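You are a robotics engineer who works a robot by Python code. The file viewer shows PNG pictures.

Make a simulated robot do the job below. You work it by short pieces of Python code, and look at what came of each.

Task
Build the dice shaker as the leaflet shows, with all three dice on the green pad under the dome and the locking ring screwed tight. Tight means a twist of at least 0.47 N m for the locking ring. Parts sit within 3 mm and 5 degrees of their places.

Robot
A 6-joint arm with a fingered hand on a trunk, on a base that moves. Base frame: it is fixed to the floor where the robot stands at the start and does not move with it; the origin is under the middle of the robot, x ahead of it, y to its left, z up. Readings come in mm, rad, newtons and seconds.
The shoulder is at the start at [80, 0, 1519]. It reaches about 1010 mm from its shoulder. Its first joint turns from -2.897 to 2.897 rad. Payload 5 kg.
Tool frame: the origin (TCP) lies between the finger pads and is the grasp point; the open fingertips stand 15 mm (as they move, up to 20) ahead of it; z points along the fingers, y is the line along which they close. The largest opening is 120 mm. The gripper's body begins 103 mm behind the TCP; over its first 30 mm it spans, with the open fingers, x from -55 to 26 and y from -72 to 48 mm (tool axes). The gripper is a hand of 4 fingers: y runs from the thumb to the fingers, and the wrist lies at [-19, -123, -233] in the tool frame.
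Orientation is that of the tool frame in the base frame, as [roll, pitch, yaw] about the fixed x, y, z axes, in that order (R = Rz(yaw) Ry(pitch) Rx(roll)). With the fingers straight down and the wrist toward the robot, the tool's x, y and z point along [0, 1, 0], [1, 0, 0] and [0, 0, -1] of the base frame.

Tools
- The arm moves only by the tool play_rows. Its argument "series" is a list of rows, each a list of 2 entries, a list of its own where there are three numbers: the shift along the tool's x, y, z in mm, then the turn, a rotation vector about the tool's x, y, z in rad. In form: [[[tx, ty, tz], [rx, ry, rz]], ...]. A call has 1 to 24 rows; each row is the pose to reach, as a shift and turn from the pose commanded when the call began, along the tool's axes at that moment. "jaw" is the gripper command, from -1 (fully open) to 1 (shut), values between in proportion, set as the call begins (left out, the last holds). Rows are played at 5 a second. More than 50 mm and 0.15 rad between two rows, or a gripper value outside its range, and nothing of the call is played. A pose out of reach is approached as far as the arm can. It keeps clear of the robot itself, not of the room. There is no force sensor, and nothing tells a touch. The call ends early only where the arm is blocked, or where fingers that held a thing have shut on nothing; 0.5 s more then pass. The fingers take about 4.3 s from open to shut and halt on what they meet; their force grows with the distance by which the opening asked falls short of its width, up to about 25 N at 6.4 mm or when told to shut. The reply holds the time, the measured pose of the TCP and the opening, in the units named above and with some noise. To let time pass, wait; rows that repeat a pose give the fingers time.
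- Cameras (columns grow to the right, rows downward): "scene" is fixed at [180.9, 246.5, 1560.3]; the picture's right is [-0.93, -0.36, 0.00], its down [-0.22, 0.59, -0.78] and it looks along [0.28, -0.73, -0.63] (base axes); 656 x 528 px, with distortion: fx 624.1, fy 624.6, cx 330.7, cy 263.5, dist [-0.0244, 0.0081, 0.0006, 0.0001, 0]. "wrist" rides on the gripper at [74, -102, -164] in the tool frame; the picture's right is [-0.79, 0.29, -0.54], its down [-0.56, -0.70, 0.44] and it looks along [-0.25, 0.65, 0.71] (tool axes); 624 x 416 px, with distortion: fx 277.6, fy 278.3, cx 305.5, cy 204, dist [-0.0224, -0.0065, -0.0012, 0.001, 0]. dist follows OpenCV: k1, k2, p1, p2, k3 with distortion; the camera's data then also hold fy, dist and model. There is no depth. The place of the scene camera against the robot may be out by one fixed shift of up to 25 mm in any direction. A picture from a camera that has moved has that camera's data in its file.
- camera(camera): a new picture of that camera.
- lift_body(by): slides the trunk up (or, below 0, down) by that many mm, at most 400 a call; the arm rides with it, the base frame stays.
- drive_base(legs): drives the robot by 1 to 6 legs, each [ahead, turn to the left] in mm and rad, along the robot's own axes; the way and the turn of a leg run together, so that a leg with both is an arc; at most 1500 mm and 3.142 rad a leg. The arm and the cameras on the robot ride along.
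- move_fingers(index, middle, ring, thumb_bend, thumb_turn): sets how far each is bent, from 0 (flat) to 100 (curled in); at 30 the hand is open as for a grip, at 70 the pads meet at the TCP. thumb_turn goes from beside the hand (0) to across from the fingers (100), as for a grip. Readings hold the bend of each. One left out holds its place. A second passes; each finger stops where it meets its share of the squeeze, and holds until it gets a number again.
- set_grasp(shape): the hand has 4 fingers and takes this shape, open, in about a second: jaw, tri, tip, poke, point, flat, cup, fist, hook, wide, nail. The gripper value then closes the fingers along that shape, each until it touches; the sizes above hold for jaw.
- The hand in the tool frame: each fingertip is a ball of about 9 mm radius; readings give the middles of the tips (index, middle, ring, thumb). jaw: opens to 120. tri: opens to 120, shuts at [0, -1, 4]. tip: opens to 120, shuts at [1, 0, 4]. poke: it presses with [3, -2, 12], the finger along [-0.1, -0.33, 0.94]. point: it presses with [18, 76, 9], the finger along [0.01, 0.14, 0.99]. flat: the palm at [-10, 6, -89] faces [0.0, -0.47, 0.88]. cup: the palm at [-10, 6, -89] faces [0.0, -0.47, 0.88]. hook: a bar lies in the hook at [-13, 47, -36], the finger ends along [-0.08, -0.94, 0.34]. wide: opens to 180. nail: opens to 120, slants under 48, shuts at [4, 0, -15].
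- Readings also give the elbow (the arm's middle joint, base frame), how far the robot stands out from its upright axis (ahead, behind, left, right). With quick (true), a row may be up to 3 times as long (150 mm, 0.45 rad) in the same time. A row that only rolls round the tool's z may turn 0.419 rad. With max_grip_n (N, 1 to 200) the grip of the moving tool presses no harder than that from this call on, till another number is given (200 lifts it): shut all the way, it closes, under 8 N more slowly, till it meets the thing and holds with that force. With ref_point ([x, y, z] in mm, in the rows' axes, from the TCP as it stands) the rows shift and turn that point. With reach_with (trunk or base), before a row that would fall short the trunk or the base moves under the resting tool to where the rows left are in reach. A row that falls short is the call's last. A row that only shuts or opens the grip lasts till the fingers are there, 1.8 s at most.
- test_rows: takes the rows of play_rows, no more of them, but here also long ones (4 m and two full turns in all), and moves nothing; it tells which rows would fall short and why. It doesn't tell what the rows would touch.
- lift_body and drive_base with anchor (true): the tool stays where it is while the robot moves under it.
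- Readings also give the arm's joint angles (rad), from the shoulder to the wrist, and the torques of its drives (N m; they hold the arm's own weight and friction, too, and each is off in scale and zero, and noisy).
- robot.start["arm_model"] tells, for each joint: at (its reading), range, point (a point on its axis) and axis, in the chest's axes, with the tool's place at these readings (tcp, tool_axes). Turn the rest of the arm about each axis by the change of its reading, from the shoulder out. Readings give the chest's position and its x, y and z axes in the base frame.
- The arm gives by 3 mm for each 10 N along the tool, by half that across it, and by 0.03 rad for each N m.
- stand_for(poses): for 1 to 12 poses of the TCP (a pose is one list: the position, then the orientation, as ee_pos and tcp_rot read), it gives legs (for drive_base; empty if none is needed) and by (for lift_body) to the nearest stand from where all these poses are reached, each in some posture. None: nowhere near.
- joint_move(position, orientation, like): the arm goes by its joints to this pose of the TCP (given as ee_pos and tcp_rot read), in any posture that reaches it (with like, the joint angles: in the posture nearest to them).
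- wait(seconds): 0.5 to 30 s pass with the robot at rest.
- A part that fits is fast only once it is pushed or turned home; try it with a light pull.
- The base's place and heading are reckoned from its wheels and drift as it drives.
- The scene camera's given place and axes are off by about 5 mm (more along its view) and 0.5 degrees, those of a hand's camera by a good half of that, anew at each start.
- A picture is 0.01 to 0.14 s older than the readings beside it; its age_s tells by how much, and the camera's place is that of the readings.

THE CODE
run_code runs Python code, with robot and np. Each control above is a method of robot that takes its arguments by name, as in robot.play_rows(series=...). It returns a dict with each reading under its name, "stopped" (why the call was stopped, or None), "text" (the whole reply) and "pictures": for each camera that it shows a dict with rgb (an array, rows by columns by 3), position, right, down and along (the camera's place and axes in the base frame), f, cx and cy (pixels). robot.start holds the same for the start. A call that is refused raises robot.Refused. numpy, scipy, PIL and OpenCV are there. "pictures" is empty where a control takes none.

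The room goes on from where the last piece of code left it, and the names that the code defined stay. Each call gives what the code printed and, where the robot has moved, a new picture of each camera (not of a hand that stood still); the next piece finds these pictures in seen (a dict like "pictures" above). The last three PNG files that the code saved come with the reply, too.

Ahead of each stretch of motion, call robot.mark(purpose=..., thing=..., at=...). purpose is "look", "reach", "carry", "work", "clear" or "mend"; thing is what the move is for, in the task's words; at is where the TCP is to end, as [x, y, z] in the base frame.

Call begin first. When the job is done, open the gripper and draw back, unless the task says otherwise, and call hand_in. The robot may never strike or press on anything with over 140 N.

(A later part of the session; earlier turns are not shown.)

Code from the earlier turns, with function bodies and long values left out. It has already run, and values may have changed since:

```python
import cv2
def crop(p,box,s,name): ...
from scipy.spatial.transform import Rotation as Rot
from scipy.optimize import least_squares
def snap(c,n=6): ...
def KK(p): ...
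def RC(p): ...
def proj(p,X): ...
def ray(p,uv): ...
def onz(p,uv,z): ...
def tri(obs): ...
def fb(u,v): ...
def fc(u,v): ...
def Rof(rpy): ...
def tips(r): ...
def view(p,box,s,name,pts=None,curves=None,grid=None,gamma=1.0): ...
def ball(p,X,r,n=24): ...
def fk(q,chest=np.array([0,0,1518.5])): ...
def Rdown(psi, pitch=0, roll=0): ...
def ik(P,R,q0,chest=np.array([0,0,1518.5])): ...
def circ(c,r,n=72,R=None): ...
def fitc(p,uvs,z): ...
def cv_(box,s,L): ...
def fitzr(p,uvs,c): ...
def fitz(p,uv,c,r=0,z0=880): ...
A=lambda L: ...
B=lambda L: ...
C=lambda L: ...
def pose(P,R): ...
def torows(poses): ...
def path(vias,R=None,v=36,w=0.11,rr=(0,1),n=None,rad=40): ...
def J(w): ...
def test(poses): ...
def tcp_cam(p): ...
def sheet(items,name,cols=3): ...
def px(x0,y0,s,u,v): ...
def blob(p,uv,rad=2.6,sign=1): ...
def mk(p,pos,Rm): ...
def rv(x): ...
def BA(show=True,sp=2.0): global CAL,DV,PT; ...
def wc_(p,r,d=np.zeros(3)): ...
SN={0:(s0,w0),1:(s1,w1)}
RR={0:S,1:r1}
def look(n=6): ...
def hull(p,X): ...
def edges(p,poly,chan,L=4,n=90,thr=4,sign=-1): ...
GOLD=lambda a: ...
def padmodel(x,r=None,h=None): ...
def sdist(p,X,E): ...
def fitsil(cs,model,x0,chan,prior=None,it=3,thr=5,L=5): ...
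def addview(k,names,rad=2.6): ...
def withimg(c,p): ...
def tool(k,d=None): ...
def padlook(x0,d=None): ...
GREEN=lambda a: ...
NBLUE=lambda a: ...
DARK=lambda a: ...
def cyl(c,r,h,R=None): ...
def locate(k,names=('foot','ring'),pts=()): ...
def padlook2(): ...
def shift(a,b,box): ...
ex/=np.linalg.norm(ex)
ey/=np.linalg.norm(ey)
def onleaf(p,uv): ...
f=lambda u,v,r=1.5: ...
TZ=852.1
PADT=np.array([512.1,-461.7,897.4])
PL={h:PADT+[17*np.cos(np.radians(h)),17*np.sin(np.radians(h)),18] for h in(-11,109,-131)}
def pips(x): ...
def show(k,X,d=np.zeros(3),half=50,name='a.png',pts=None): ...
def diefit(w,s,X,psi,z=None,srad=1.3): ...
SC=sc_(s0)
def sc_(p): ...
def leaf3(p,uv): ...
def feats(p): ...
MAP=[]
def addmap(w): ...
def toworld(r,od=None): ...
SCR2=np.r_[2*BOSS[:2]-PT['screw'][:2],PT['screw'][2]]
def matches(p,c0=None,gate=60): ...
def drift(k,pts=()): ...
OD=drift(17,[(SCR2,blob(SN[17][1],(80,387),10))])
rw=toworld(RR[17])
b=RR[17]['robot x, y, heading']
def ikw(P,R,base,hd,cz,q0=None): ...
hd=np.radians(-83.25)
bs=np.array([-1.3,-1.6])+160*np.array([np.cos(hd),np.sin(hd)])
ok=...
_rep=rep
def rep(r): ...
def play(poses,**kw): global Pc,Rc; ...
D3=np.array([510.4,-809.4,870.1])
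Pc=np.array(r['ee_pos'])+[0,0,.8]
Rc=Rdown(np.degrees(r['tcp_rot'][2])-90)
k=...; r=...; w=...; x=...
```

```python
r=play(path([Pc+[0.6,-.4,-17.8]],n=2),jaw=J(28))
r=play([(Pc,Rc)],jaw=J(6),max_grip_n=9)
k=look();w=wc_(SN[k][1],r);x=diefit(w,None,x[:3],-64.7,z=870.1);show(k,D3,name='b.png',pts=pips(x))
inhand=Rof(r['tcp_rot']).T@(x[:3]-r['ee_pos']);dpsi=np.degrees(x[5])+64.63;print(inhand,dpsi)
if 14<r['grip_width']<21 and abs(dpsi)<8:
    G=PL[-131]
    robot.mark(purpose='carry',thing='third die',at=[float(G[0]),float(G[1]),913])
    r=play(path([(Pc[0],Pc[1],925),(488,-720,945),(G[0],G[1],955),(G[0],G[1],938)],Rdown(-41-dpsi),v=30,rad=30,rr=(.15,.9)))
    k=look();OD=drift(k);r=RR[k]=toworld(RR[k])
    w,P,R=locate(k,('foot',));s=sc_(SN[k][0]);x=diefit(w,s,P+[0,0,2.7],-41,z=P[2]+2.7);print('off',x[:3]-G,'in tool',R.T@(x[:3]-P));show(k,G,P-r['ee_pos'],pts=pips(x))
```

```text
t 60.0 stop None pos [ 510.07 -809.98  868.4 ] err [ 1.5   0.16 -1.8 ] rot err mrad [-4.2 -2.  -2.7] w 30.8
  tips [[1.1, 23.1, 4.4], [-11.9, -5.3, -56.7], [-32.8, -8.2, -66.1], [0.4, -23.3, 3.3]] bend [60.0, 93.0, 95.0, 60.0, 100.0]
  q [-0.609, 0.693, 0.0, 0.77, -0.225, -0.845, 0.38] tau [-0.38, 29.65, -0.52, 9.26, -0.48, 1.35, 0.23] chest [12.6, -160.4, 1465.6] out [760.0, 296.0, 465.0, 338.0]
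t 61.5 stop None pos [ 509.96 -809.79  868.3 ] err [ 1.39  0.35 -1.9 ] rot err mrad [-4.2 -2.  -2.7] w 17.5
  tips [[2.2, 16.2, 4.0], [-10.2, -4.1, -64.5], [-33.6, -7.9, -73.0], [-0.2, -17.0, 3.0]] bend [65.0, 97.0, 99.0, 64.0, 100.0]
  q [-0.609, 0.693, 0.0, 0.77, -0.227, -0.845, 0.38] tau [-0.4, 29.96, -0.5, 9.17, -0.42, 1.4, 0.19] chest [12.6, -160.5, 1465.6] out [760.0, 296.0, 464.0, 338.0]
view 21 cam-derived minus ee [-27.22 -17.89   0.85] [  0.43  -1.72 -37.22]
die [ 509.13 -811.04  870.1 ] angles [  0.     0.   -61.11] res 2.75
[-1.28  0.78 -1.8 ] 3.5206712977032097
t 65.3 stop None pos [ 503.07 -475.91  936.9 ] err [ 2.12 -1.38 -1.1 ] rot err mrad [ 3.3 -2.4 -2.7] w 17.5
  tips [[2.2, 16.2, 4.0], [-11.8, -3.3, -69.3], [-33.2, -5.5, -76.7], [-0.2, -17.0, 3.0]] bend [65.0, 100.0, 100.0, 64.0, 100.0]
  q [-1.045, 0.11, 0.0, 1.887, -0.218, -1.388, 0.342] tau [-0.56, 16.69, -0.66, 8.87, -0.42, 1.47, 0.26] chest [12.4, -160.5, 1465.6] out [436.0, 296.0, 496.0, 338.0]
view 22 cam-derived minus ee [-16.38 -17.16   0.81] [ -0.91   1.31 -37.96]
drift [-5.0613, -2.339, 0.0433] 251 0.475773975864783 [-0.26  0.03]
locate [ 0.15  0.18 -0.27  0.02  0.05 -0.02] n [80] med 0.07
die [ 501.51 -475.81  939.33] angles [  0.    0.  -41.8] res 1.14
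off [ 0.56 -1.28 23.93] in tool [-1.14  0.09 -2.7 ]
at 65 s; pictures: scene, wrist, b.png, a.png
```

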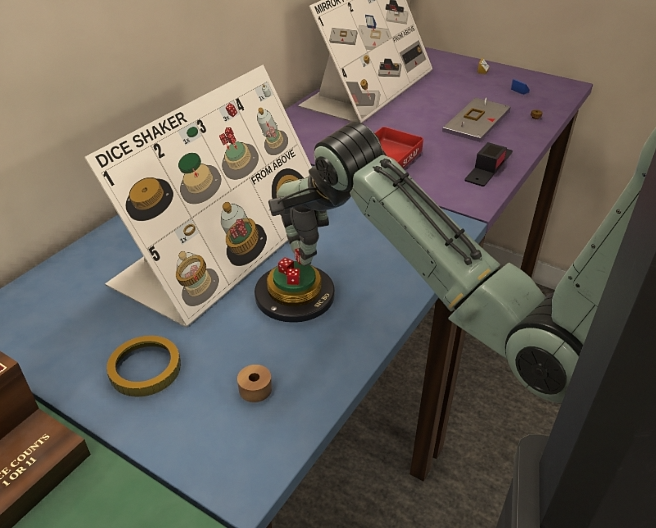

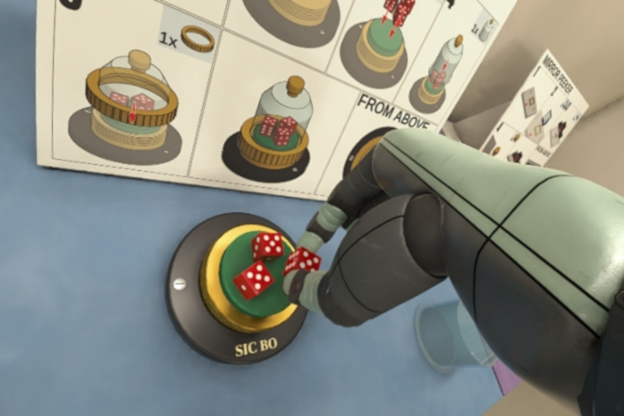

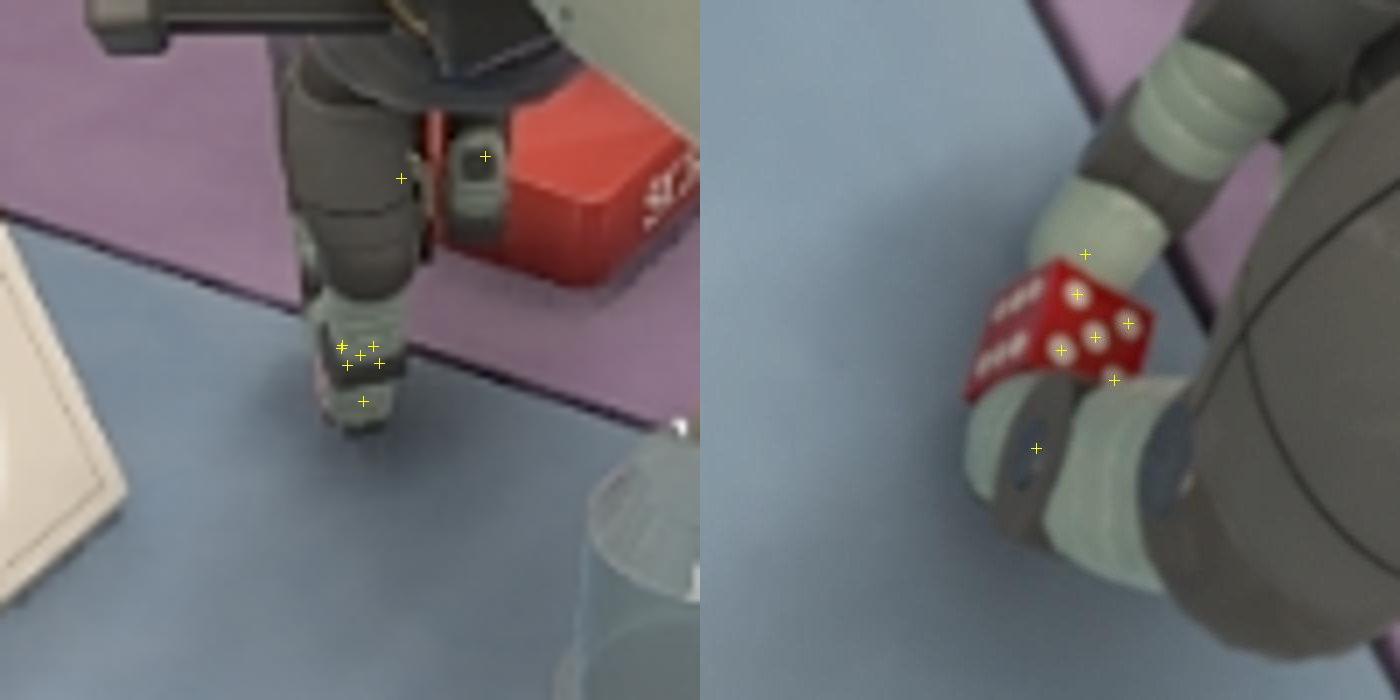

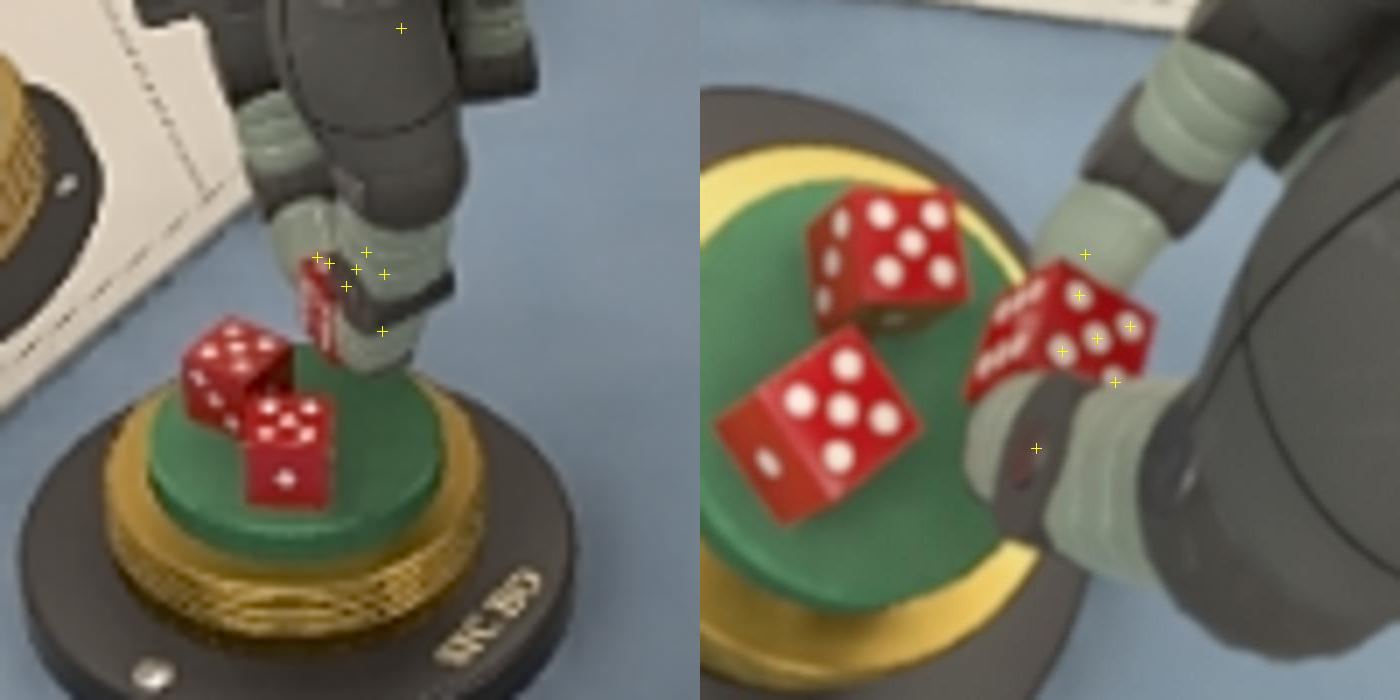

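```python
a=diefit(w,None,PL[-11],-11,z=915.4);b=diefit(w,None,PL[109],19,z=915.4)
r=play(path([Pc+[-0.9,0.5,-22.7]],rv([0,0,.014])@Rc,n=4))
robot.mark(purpose='clear',thing='third die',at=[501,-475,960])
r=play([(Pc,Rc)],jaw=J(34))
k=look();w,P,R=locate(k,('foot',));s=sc_(SN[k][0])
xs=[diefit(w,None,PL[h],ps,z=915.4) for h,ps in((-11,-11),(109,19),(-131,-41))];print([x[:3]-PL[h] for x,h in zip(xs,(-11,109,-131))])
show(k,G,P-r['ee_pos'],pts=np.vstack([pips(x) for x in xs]))
DM=np.array([368.2,-702.8,TZ])
prof=[(0,44),(3,44),(0,36),(58,38.5),(75,27),(95,11.5),(84,11.5)]
sheet([(c,bx,sc,dict(gamma=.8,curves=[proj(c,circ(DM+[0,0,z],r_,36)) for z,r_ in prof])) for c,bx,sc in [(SC,(380,180,450,255),10),(w,(410,280,550,410),5.5)]],'b.png',2)
```

```text
die [ 527.29 -466.11  915.4 ] angles [  0.     0.   -11.88] res 0.07
die [ 505.1  -445.86  915.4 ] angles [ 0.    0.   19.42] res 0.15
t 66.5 stop None pos [ 499.03 -473.44  914.8 ] err [-1.02  0.59 -0.5 ] rot err mrad [-2.5 -1.2  5.6] w 17.5
  tips [[2.2, 16.2, 4.0], [-11.8, -3.3, -69.3], [-33.2, -5.5, -76.7], [-0.2, -17.0, 3.0]] bend [65.0, 100.0, 100.0, 64.0, 100.0]
  q [-1.042, 0.087, 0.0, 1.845, -0.215, -1.316, 0.337] tau [-0.76, 17.18, -0.33, 9.3, -0.49, 1.3, 0.22] chest [12.5, -160.3, 1465.6] out [435.0, 296.0, 495.0, 338.0]
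t 68.2 stop None pos [ 500.  -472.9  914.3] err [-0.05  1.13 -1.  ] rot err mrad [-0.3 -3.3  3.6] w 34.9
  tips [[0.8, 25.9, 5.0], [-11.2, -3.1, -57.9], [-32.7, -8.2, -66.4], [-0.5, -26.8, 2.9]] bend [58.0, 94.0, 95.0, 58.0, 100.0]
  q [-1.044, 0.087, 0.0, 1.845, -0.215, -1.319, 0.34] tau [-0.16, 16.86, -0.71, 9.12, -0.44, 1.41, 0.23] chest [12.5, -160.4, 1465.6] out [435.0, 296.0, 495.0, 338.0]
view 23 cam-derived minus ee [-14.55 -18.97  -1.15] [ -1.43   0.99 -42.99]
locate [ 0.96 -0.48 -0.44 -0.11  0.09 -0.03] n [77] med 0.07
die [ 527.51 -466.28  915.4 ] angles [  0.     0.   -11.95] res 0.05
die [ 505.26 -445.98  915.4 ] angles [ 0.    0.   19.43] res 0.13
die [ 500.26 -475.06  915.4 ] angles [  0.    0.  -42.2] res 0.08
[array([-1.28, -1.33,  0.  ]), array([-1.3 , -0.35,  0.  ]), array([-0.68, -0.53,  0.  ])]
at 68 s; pictures: scene, wrist, a.png, b.png
```

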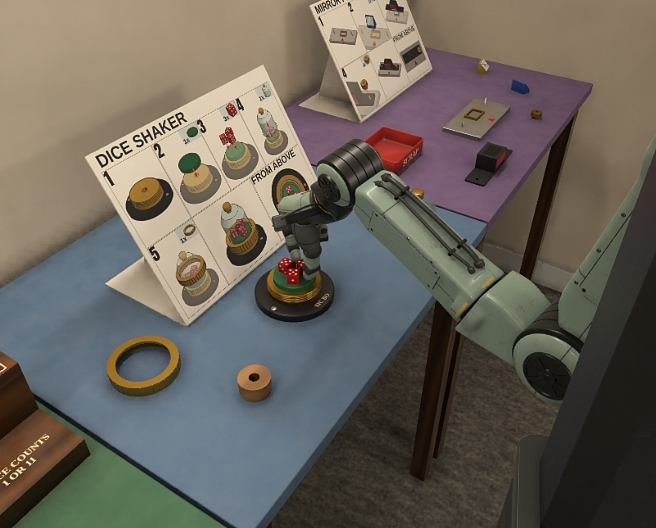

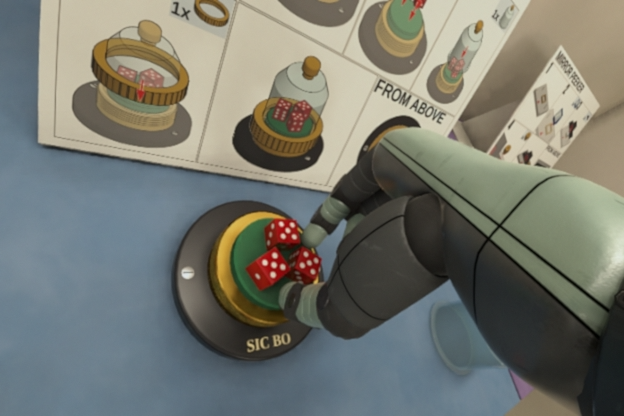

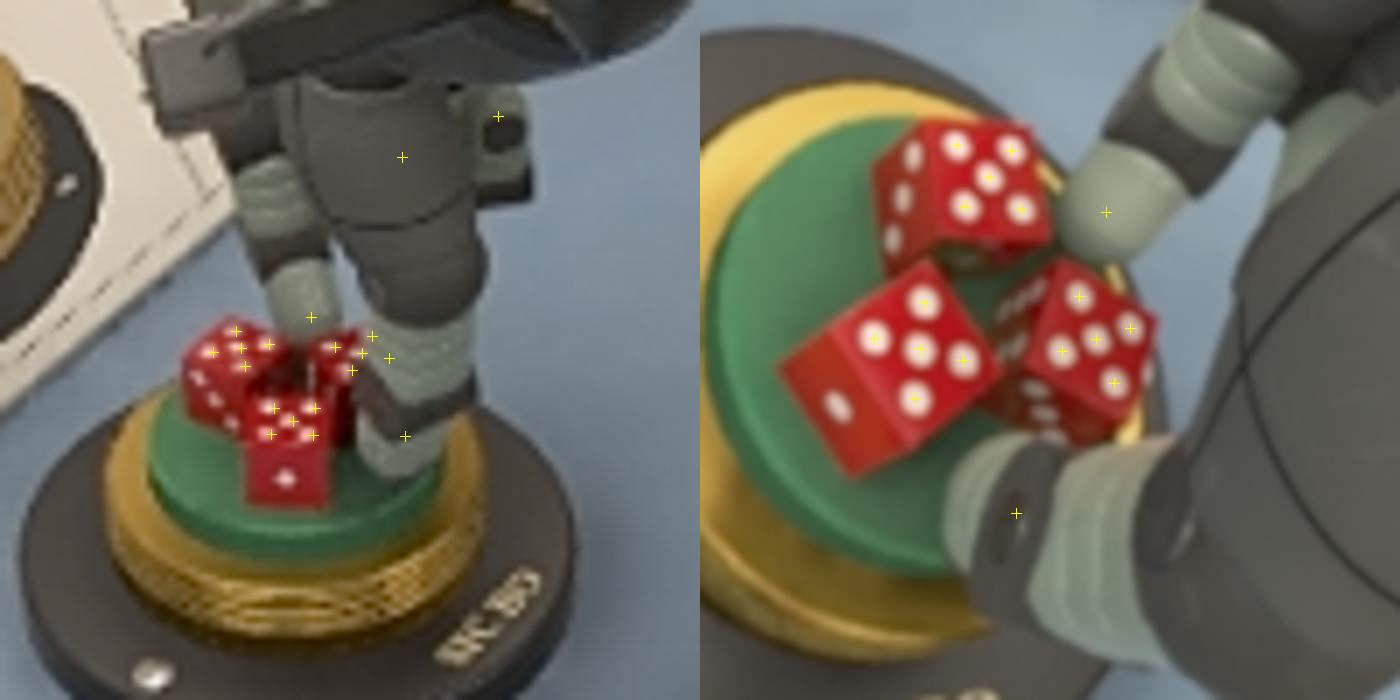

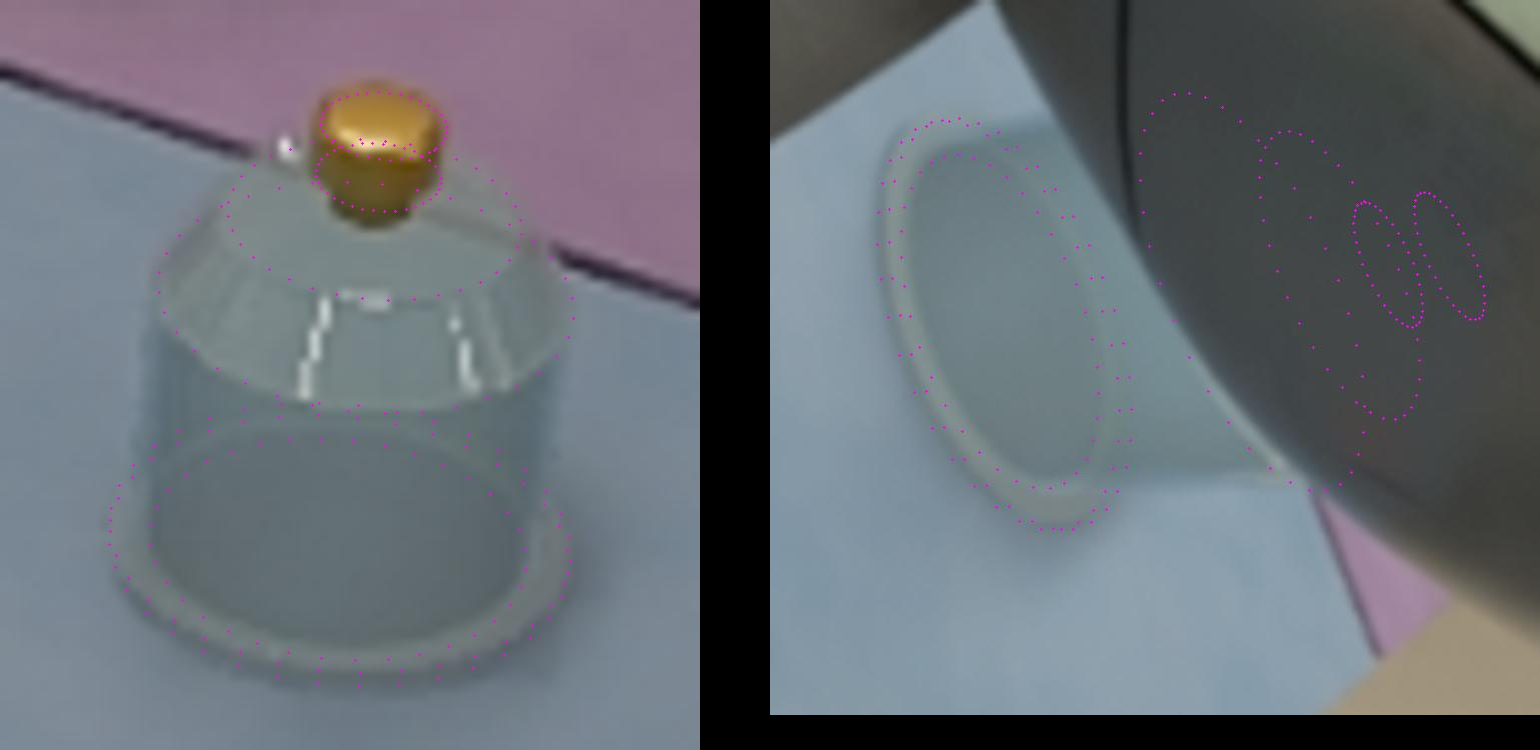

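```python
robot.mark(purpose='reach',thing='dome',at=[368,-703,904])
r=play(path([(Pc[0],Pc[1],975),(368.5,-703,985)],Rdown(8),v=28,rad=30,rr=(.14,1)),jaw=J(100))
r=rep(robot.set_grasp(shape='tri'))
k=look();w=wc_(SN[k][1],r);s=sc_(SN[k][0]);T=tips(r)
prof=[(0,44),(3.5,44),(0,36),(58,38.5),(75.5,27),(97,11.5),(85,11.5)]
def domeshow(w,s,X,R=np.eye(3),T=None,name='a.png',wb=(190,170,400,390),draw=True):
    c=proj(s,X+R@[0,0,45])[0].astype(int)
    sheet([(cc,bx,sc,dict(gamma=.8,pts=None if T is None else proj(cc,T),curves=[proj(cc,circ(X+R@[0,0,z],r_,30,R)) for z,r_ in prof] if draw else None)) for cc,bx,sc in [(s,(c[0]-55,c[1]-65,c[0]+55,c[1]+65),6.7),(w,wb,4)]],name,2)
domeshow(w,s,DM,T=T)
```

```text
t 71.5 stop None pos [ 369.62 -702.36  983.4 ] err [ 1.12  0.64 -1.6 ] rot err mrad [-1.1  0.4  4.9] w 102.8
  tips [[-0.3, 59.5, 4.1], [-10.4, -4.9, -55.4], [-33.1, -8.0, -65.2], [-0.1, -61.2, 4.1]] bend [36.0, 93.0, 95.0, 36.0, 98.0]
  q [-0.307, 0.469, 0.0, 1.504, 0.625, -1.728, -1.108] tau [0.3, 24.58, -0.46, 7.69, 0.93, 0.73, 0.2] chest [12.5, -160.4, 1465.6] out [654.0, 296.0, 358.0, 338.0]
t 72.4 stop None pos [ 369.54 -702.66  983.3 ] err [ 1.04  0.34 -1.7 ] rot err mrad [-1.9 -0.9 -0.1] w 113.0
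  tips [[12.1, 66.8, 4.0], [-12.0, 63.9, 4.5], [-33.1, -8.0, -65.2], [-0.4, -68.8, 2.0]] bend [30.0, 33.0, 95.0, 33.0, 98.0]
  q [-0.307, 0.469, 0.0, 1.503, 0.623, -1.728, -1.108] tau [-0.12, 24.1, -0.45, 7.76, 1.04, 0.63, 0.24] chest [12.5, -160.5, 1465.6] out [654.0, 296.0, 378.0, 338.0]
view 24 cam-derived minus ee [-26.86 -11.     0.72] [ -1.13   1.06 -42.37]
at 72 s; pictures: scene, wrist, a.png
```

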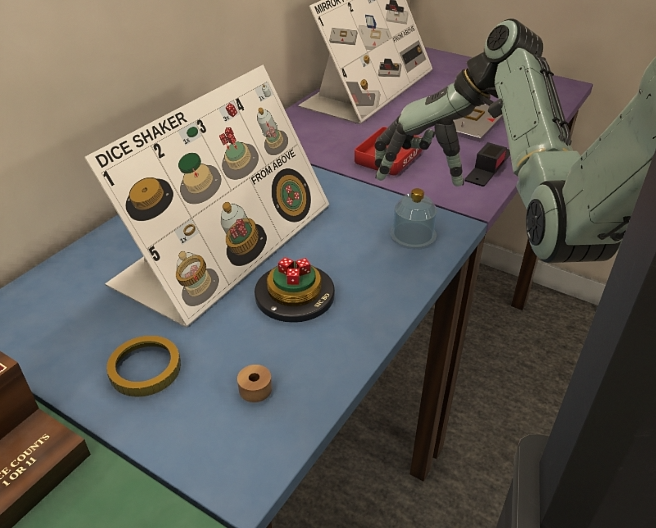

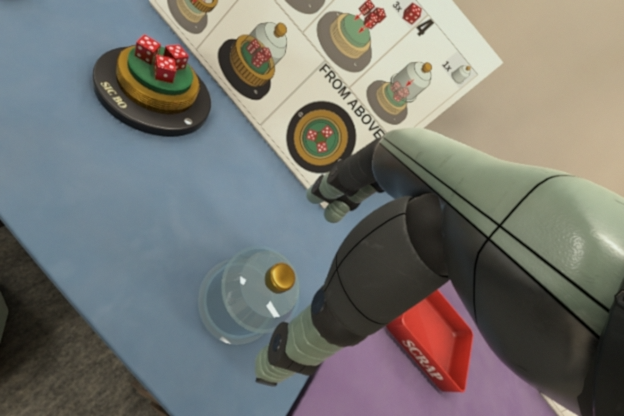

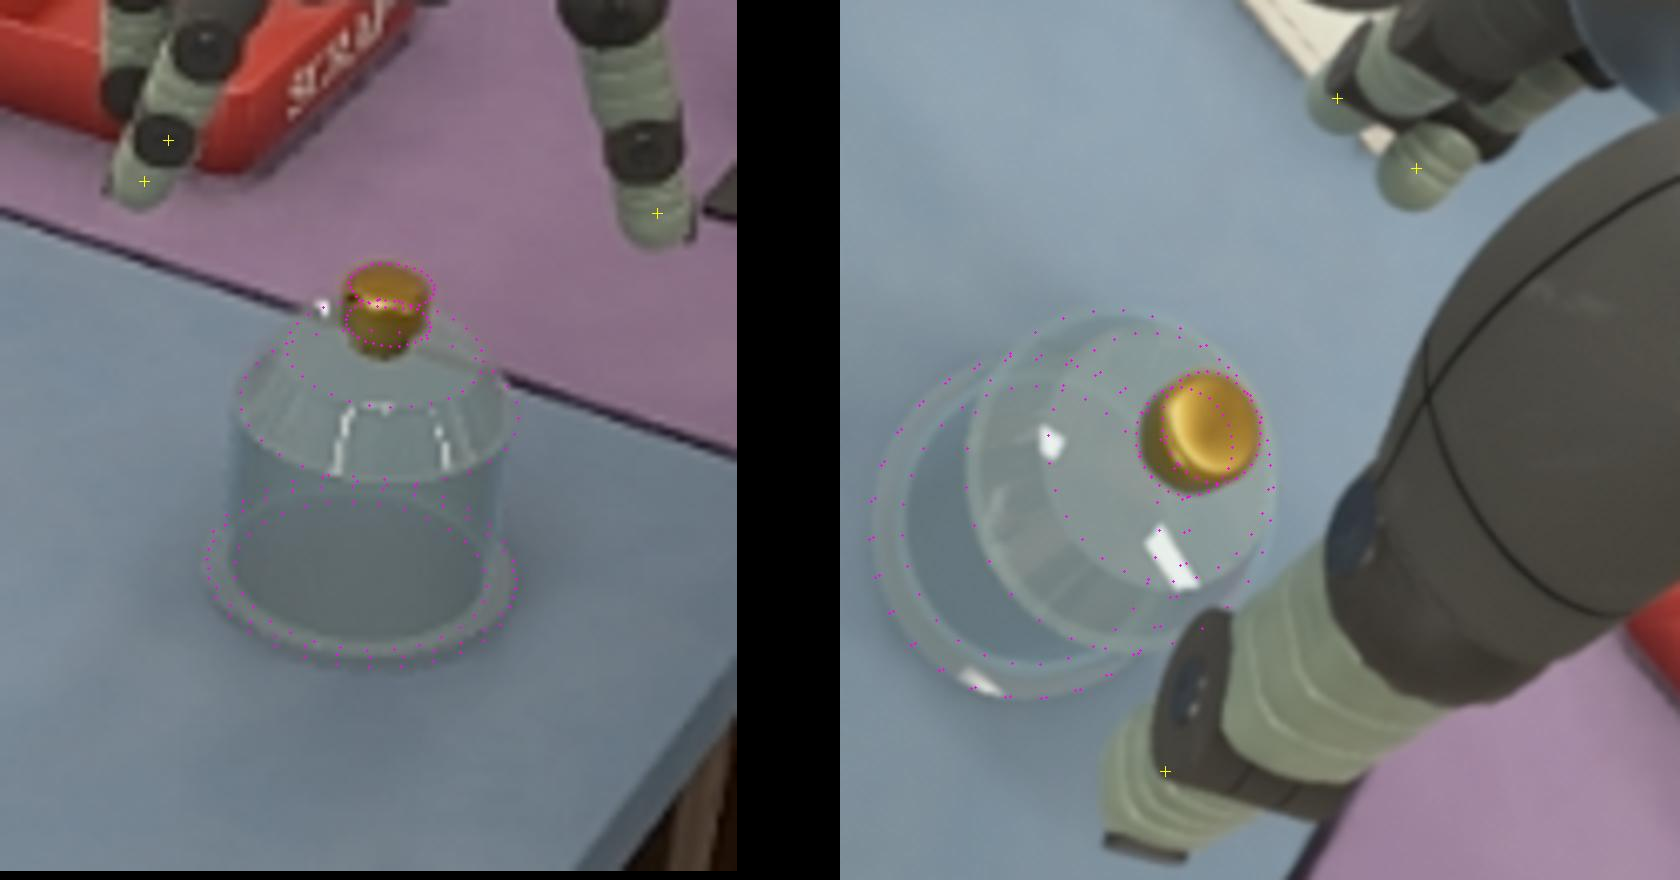

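```python
r=play(path([Pc+[-0.6,-0.3,-79]],n=5),jaw=J(90))
k=look();w=wc_(SN[k][1],r);s=sc_(SN[k][0]);domeshow(w,s,DM,T=tips(r),name='b.png')
if np.linalg.norm(np.array(r['ee_pos'])[:2]-DM[:2])<3:
    r=play([(Pc,Rc)],jaw=J(60),max_grip_n=15)
    k=look();w=wc_(SN[k][1],r);s=sc_(SN[k][0]);domeshow(w,s,DM,T=tips(r))
```

```text
t 73.9 stop None pos [ 369.75 -702.86  904.6 ] err [ 1.85  0.44 -1.4 ] rot err mrad [-1.9 -0.9 -0.1] w 90.9
  tips [[11.2, 54.6, 5.0], [-11.2, 53.0, 4.4], [-33.1, -8.0, -65.2], [0.0, -53.8, 4.3]] bend [40.0, 40.0, 95.0, 40.0, 99.0]
  q [-0.307, 0.435, 0.0, 1.325, 0.614, -1.553, -1.232] tau [-0.27, 23.42, -0.58, 8.45, 1.03, 0.52, 0.26] chest [12.5, -160.4, 1465.6] out [652.0, 296.0, 376.0, 338.0]
view 25 cam-derived minus ee [-26.14 -10.76  -0.19] [  0.72   1.12 -40.13]
t 75.2 stop None pos [ 369.75 -702.86  904.5 ] err [ 1.85  0.44 -1.5 ] rot err mrad [-1.9 -0.9 -0.1] w 71.6
  tips [[10.6, 43.9, 5.1], [-11.8, 43.7, 4.3], [-33.1, -7.9, -71.4], [0.3, -46.3, 4.3]] bend [46.0, 47.0, 98.0, 46.0, 99.0]
  q [-0.307, 0.433, 0.0, 1.325, 0.614, -1.552, -1.232] tau [0.06, 24.24, -0.56, 8.38, 1.27, 0.58, 0.21] chest [12.5, -160.5, 1465.6] out [652.0, 296.0, 372.0, 338.0]
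view 26 cam-derived minus ee [-26.17 -10.78  -0.17] [  0.22   1.14 -40.49]
at 75 s; pictures: scene, wrist, b.png, a.png
```

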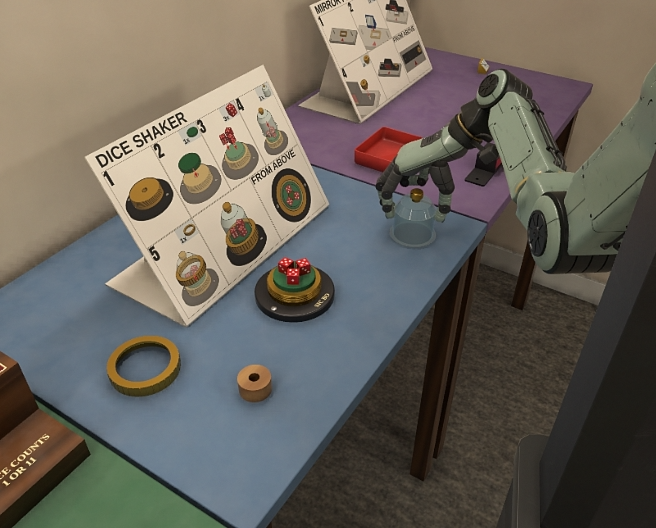

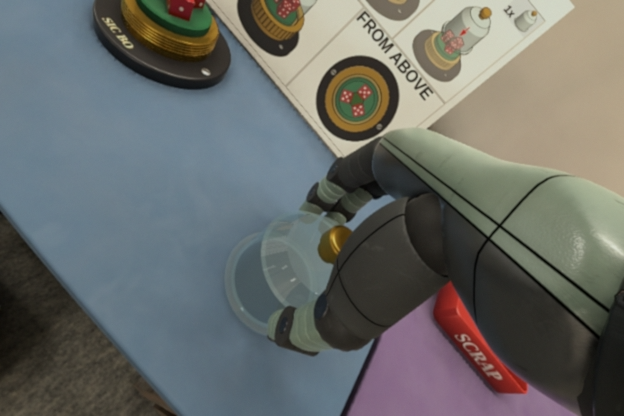

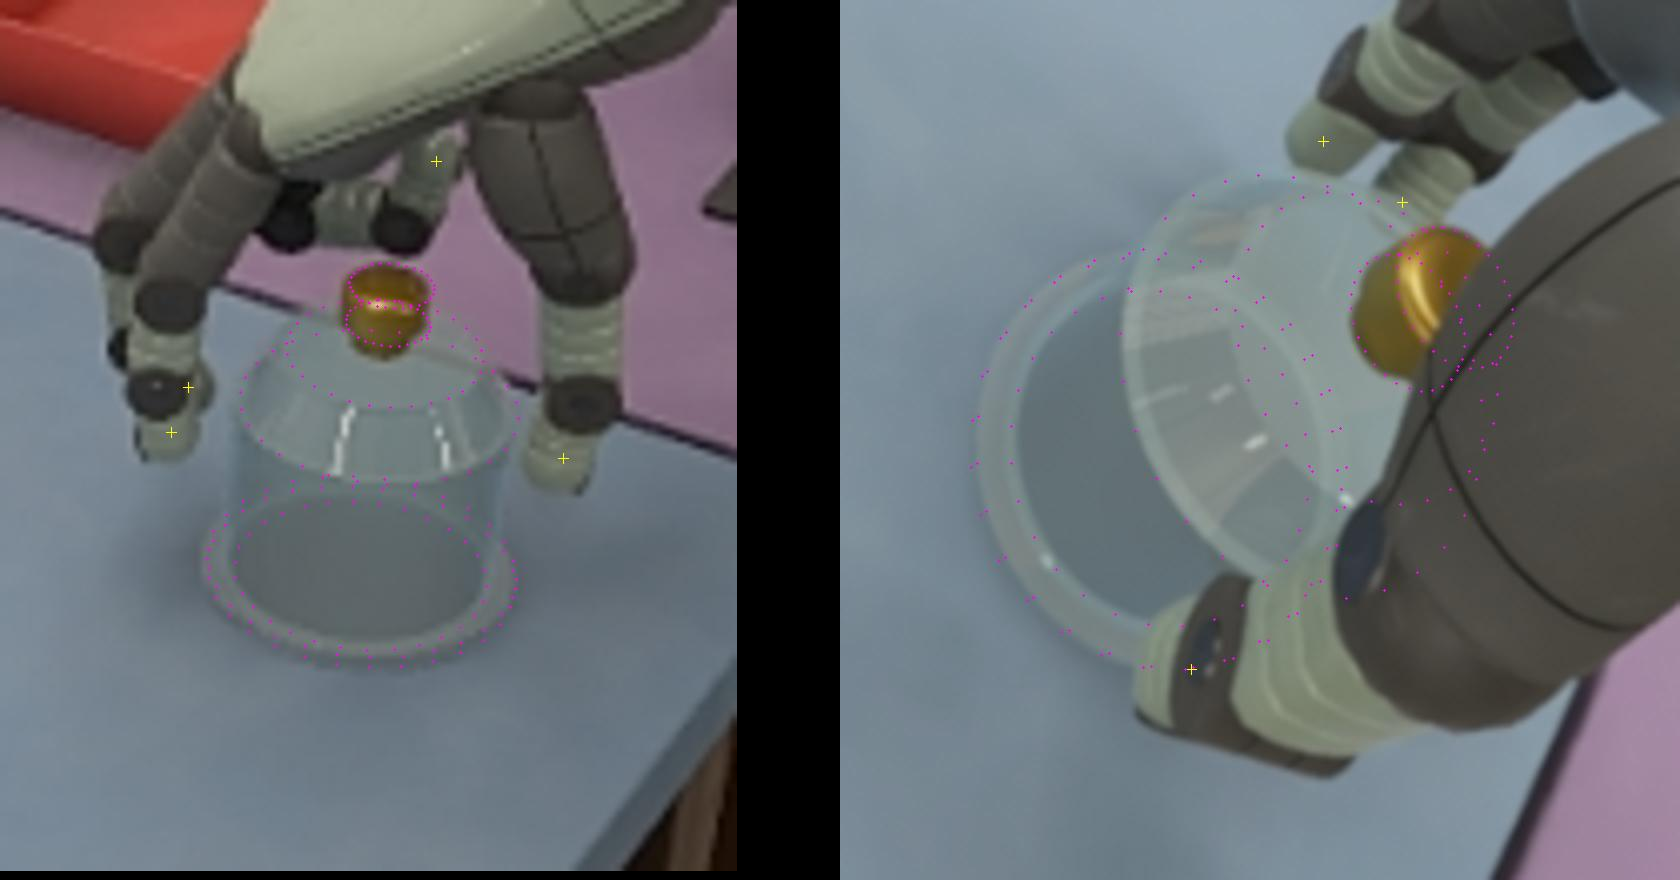

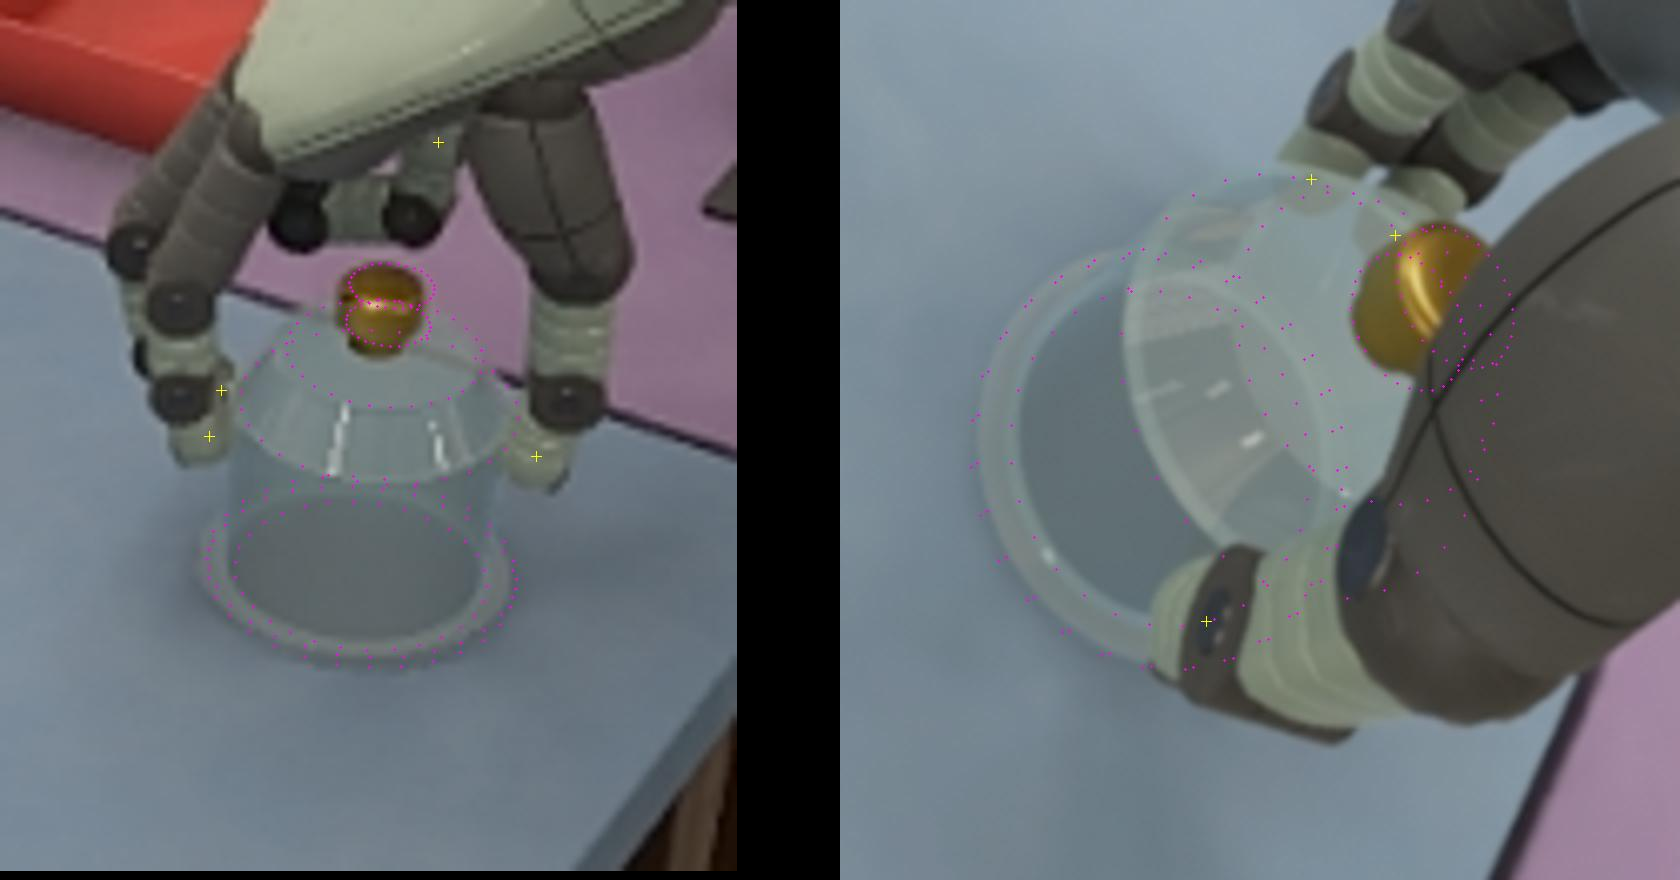

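```python
LUM=lambda a:a[...,1]-.6*a[...,2]
def knobm(X,R): return np.vstack([circ(X+R@[0,0,z],r_,60,R) for z,r_ in((85,10.3),(86.3,11.6),(95.7,11.6),(97,10.3))])
def arcE(c,X,chan,fn,thr,L=2.5):
    E=edges(c,hull(c,X)[0],chan,L=L,thr=thr,n=140);return E[[fn(q) for q in E]] if len(E) else E
def domefit(w,X0,R0=np.eye(3),zfix=None):
    x=np.r_[X0,Rot.from_matrix(R0).as_rotvec()[:2]];x00=x.copy()
    def parts(x):
        R=rv(np.r_[x[3:],0]);X=x[:3]
        return [cyl(X+R@[0,0,3.5],44,3.5,R),circ(X+R@[0,0,58],38.5,120,R),knobm(X,R)]
    for j in range(2):
        Ps=parts(x);Es=[arcE(w,Ps[0],LUM,lambda q:q[0]<256,1.5),arcE(w,Ps[1],LUM,lambda q:q[0]<297 and q[1]<300,1.5),arcE(w,Ps[2],GOLD,lambda q:q[0]+.55*(q[1]-232)<347,15)]
        f=lambda x:np.concatenate([sdist(w,X,E) for X,E in zip(parts(x),Es) if len(E)]+[[(x[2]-x00[2])*.5]*20,(x[3:]-x00[3:])*10])
        o=least_squares(f,x,loss='cauchy',f_scale=.4,x_scale='jac');x=o.x
    print('dome',x[:3],np.degrees(x[3:]),[len(E) for E in Es],np.median(np.abs(o.fun)).round(2));return x
xd=domefit(w,[369.5,-702.6,TZ]);Rt=Rof(r['tcp_rot']);DIN=Rt.T@(xd[:3]-r['ee_pos']);DAX=Rt.T@[0,0,1.];print(DIN,DAX);kd=k
robot.mark(purpose='carry',thing='dome',at=[512,-461.6,940])
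r=play(path([(Pc[0],Pc[1],965),(460,-550,990),(512,-461.7,990),(512,-461.7,975)],Rdown(14),v=26,rad=35,rr=(.15,.9)))
k=look();w,P,R=locate(k);s=sc_(SN[k][0]);X=P+R@DIN;ax=R@DAX;print('bottom vs pad',X-PADT,'axis',ax)
print('knob shift',shift(SN[kd][1],SN[k][1],(312,220,340,258)))
domeshow(w,s,X,rv(np.cross([0,0,1],ax)))
```

```text
dome [ 370.76 -702.47  852.29] [ 0.22 -1.11] [57, 50, 67] 0.27
[ 0.35  1.02 52.21] [-0.  0. -1.]
t 79.0 stop None pos [ 511.25 -460.    973.  ] err [-0.75  1.7  -2.  ] rot err mrad [3.1 0.2 5.2] w 71.5
  tips [[10.6, 43.9, 5.1], [-10.6, 43.9, 5.2], [-32.3, -4.4, -78.2], [0.3, -46.3, 4.3]] bend [47.0, 47.0, 100.0, 46.0, 100.0]
  q [-0.826, 0.258, 0.0, 1.799, 0.483, -1.604, -0.744] tau [0.29, 19.94, -0.44, 8.65, 1.02, 1.19, 0.21] chest [12.8, -160.5, 1465.6] out [450.0, 296.0, 543.0, 338.0]
view 27 cam-derived minus ee [-15.61 -18.17   0.89] [  0.3   -2.46 -43.08]
locate [ 2.04 -0.59 -0.48  0.21 -2.22 -7.3 ] n [69, 87] med 0.09
bottom vs pad [ 2.21  1.86 22.92] axis [-0.   -0.01  1.  ]
knob shift [1.36 1.54]
at 79 s; pictures: scene, wrist, a.png
```

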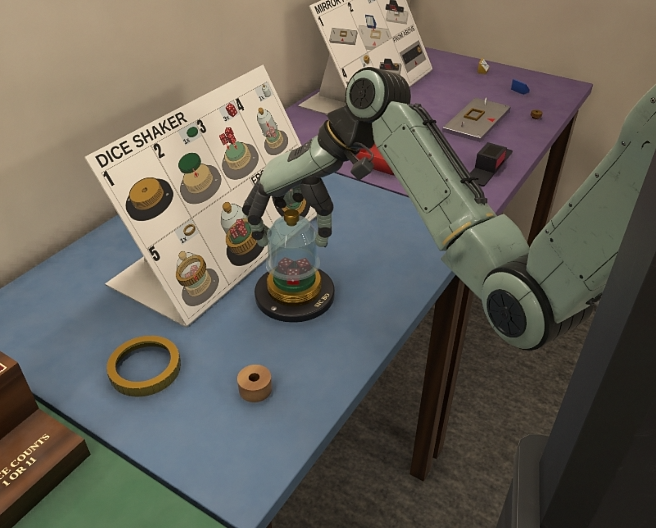

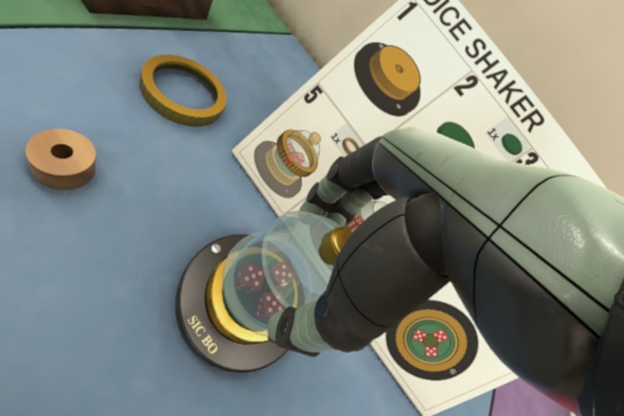

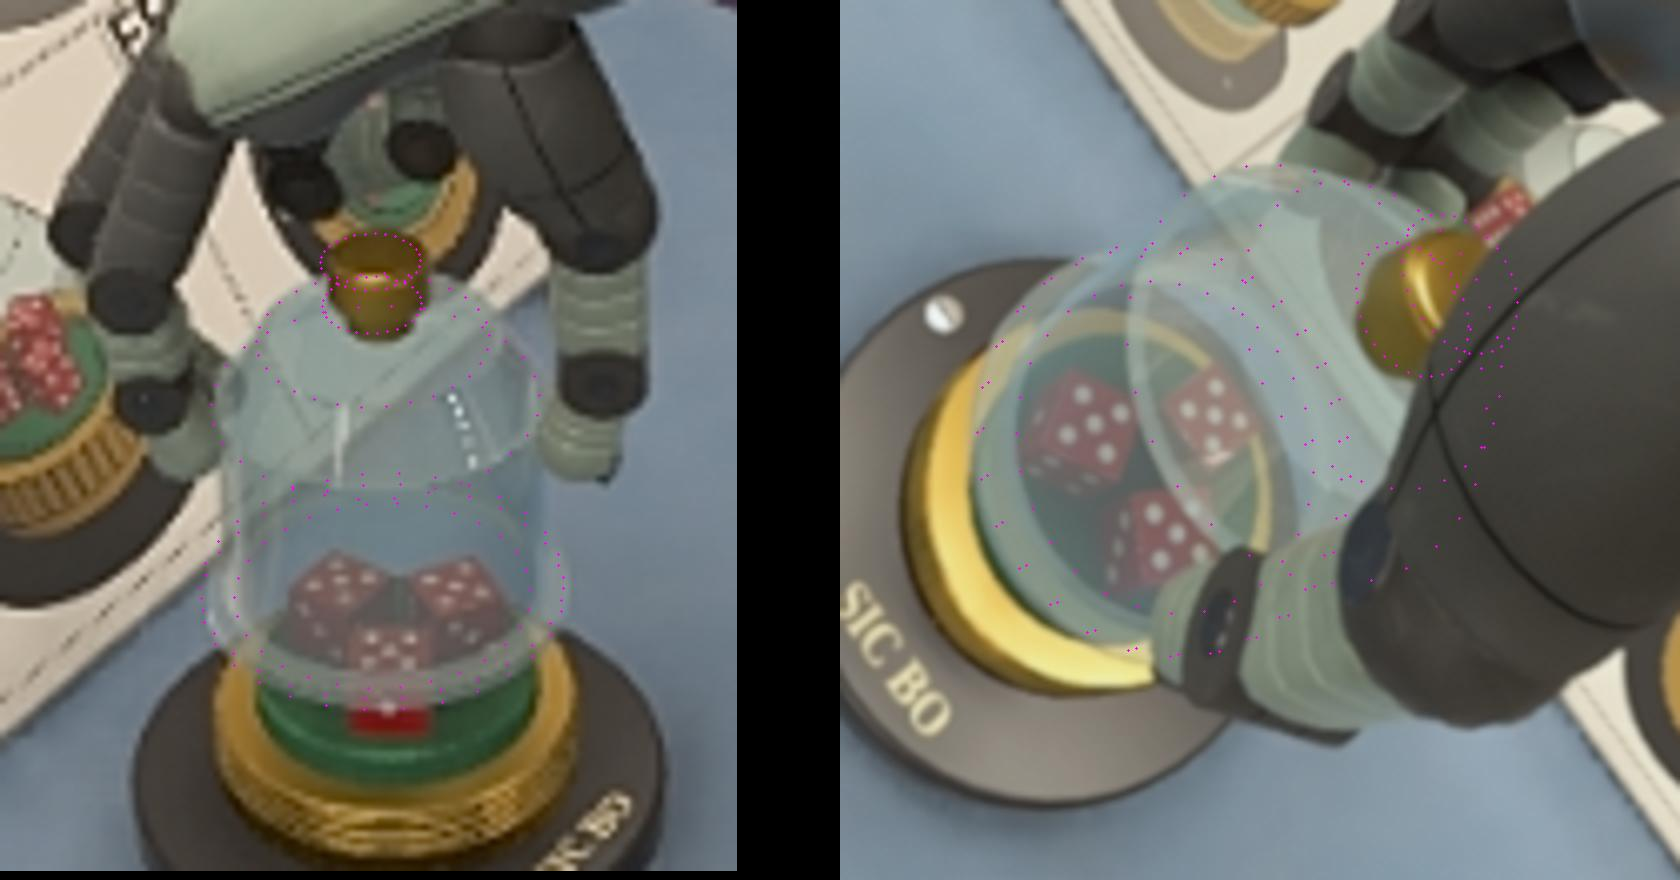

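```python
r=play(path([Pc+[-1.4,-1.6,-19]],rv([-0.008,0.004,0])@Rc,n=3))
k=look(10);w,P,R=locate(k);s=sc_(SN[k][0]);DIN=np.array([0.35,0.4,52.2]);X=P+R@DIN;ax=R@DAX;print('bottom vs pad',X-PADT,'axis',ax.round(3).tolist())
domeshow(w,s,X,rv(np.cross([0,0,1],ax)))
sheet([(s,(255,235,335,310),11,dict(gamma=.8)),(w,(205,215,335,355),6,dict(gamma=.9))],'b.png',2)
```

```text
t 80.0 stop None pos [ 509.65 -462.27  953.7 ] err [-0.95  1.03 -2.3 ] rot err mrad [-0.6 -2.5  3.2] w 71.5
  tips [[10.6, 43.9, 5.1], [-10.6, 43.9, 5.2], [-32.3, -4.4, -78.2], [0.3, -46.3, 4.3]] bend [47.0, 47.0, 100.0, 46.0, 100.0]
  q [-0.826, 0.243, 0.0, 1.765, 0.473, -1.557, -0.771] tau [0.17, 19.25, -0.58, 8.42, 0.94, 1.16, 0.21] chest [12.7, -160.6, 1465.6] out [449.0, 296.0, 543.0, 338.0]
view 28 cam-derived minus ee [-15.54 -18.45  -0.59] [  0.15   2.27 -44.01]
locate [ 2.81 -0.08 -0.69  0.37 -0.2  -5.89] n [56, 87] med 0.09
bottom vs pad [ 0.6  -0.64  3.41] axis [0.002, 0.006, 1.0]
at 80 s; pictures: scene, wrist, a.png, b.png
```

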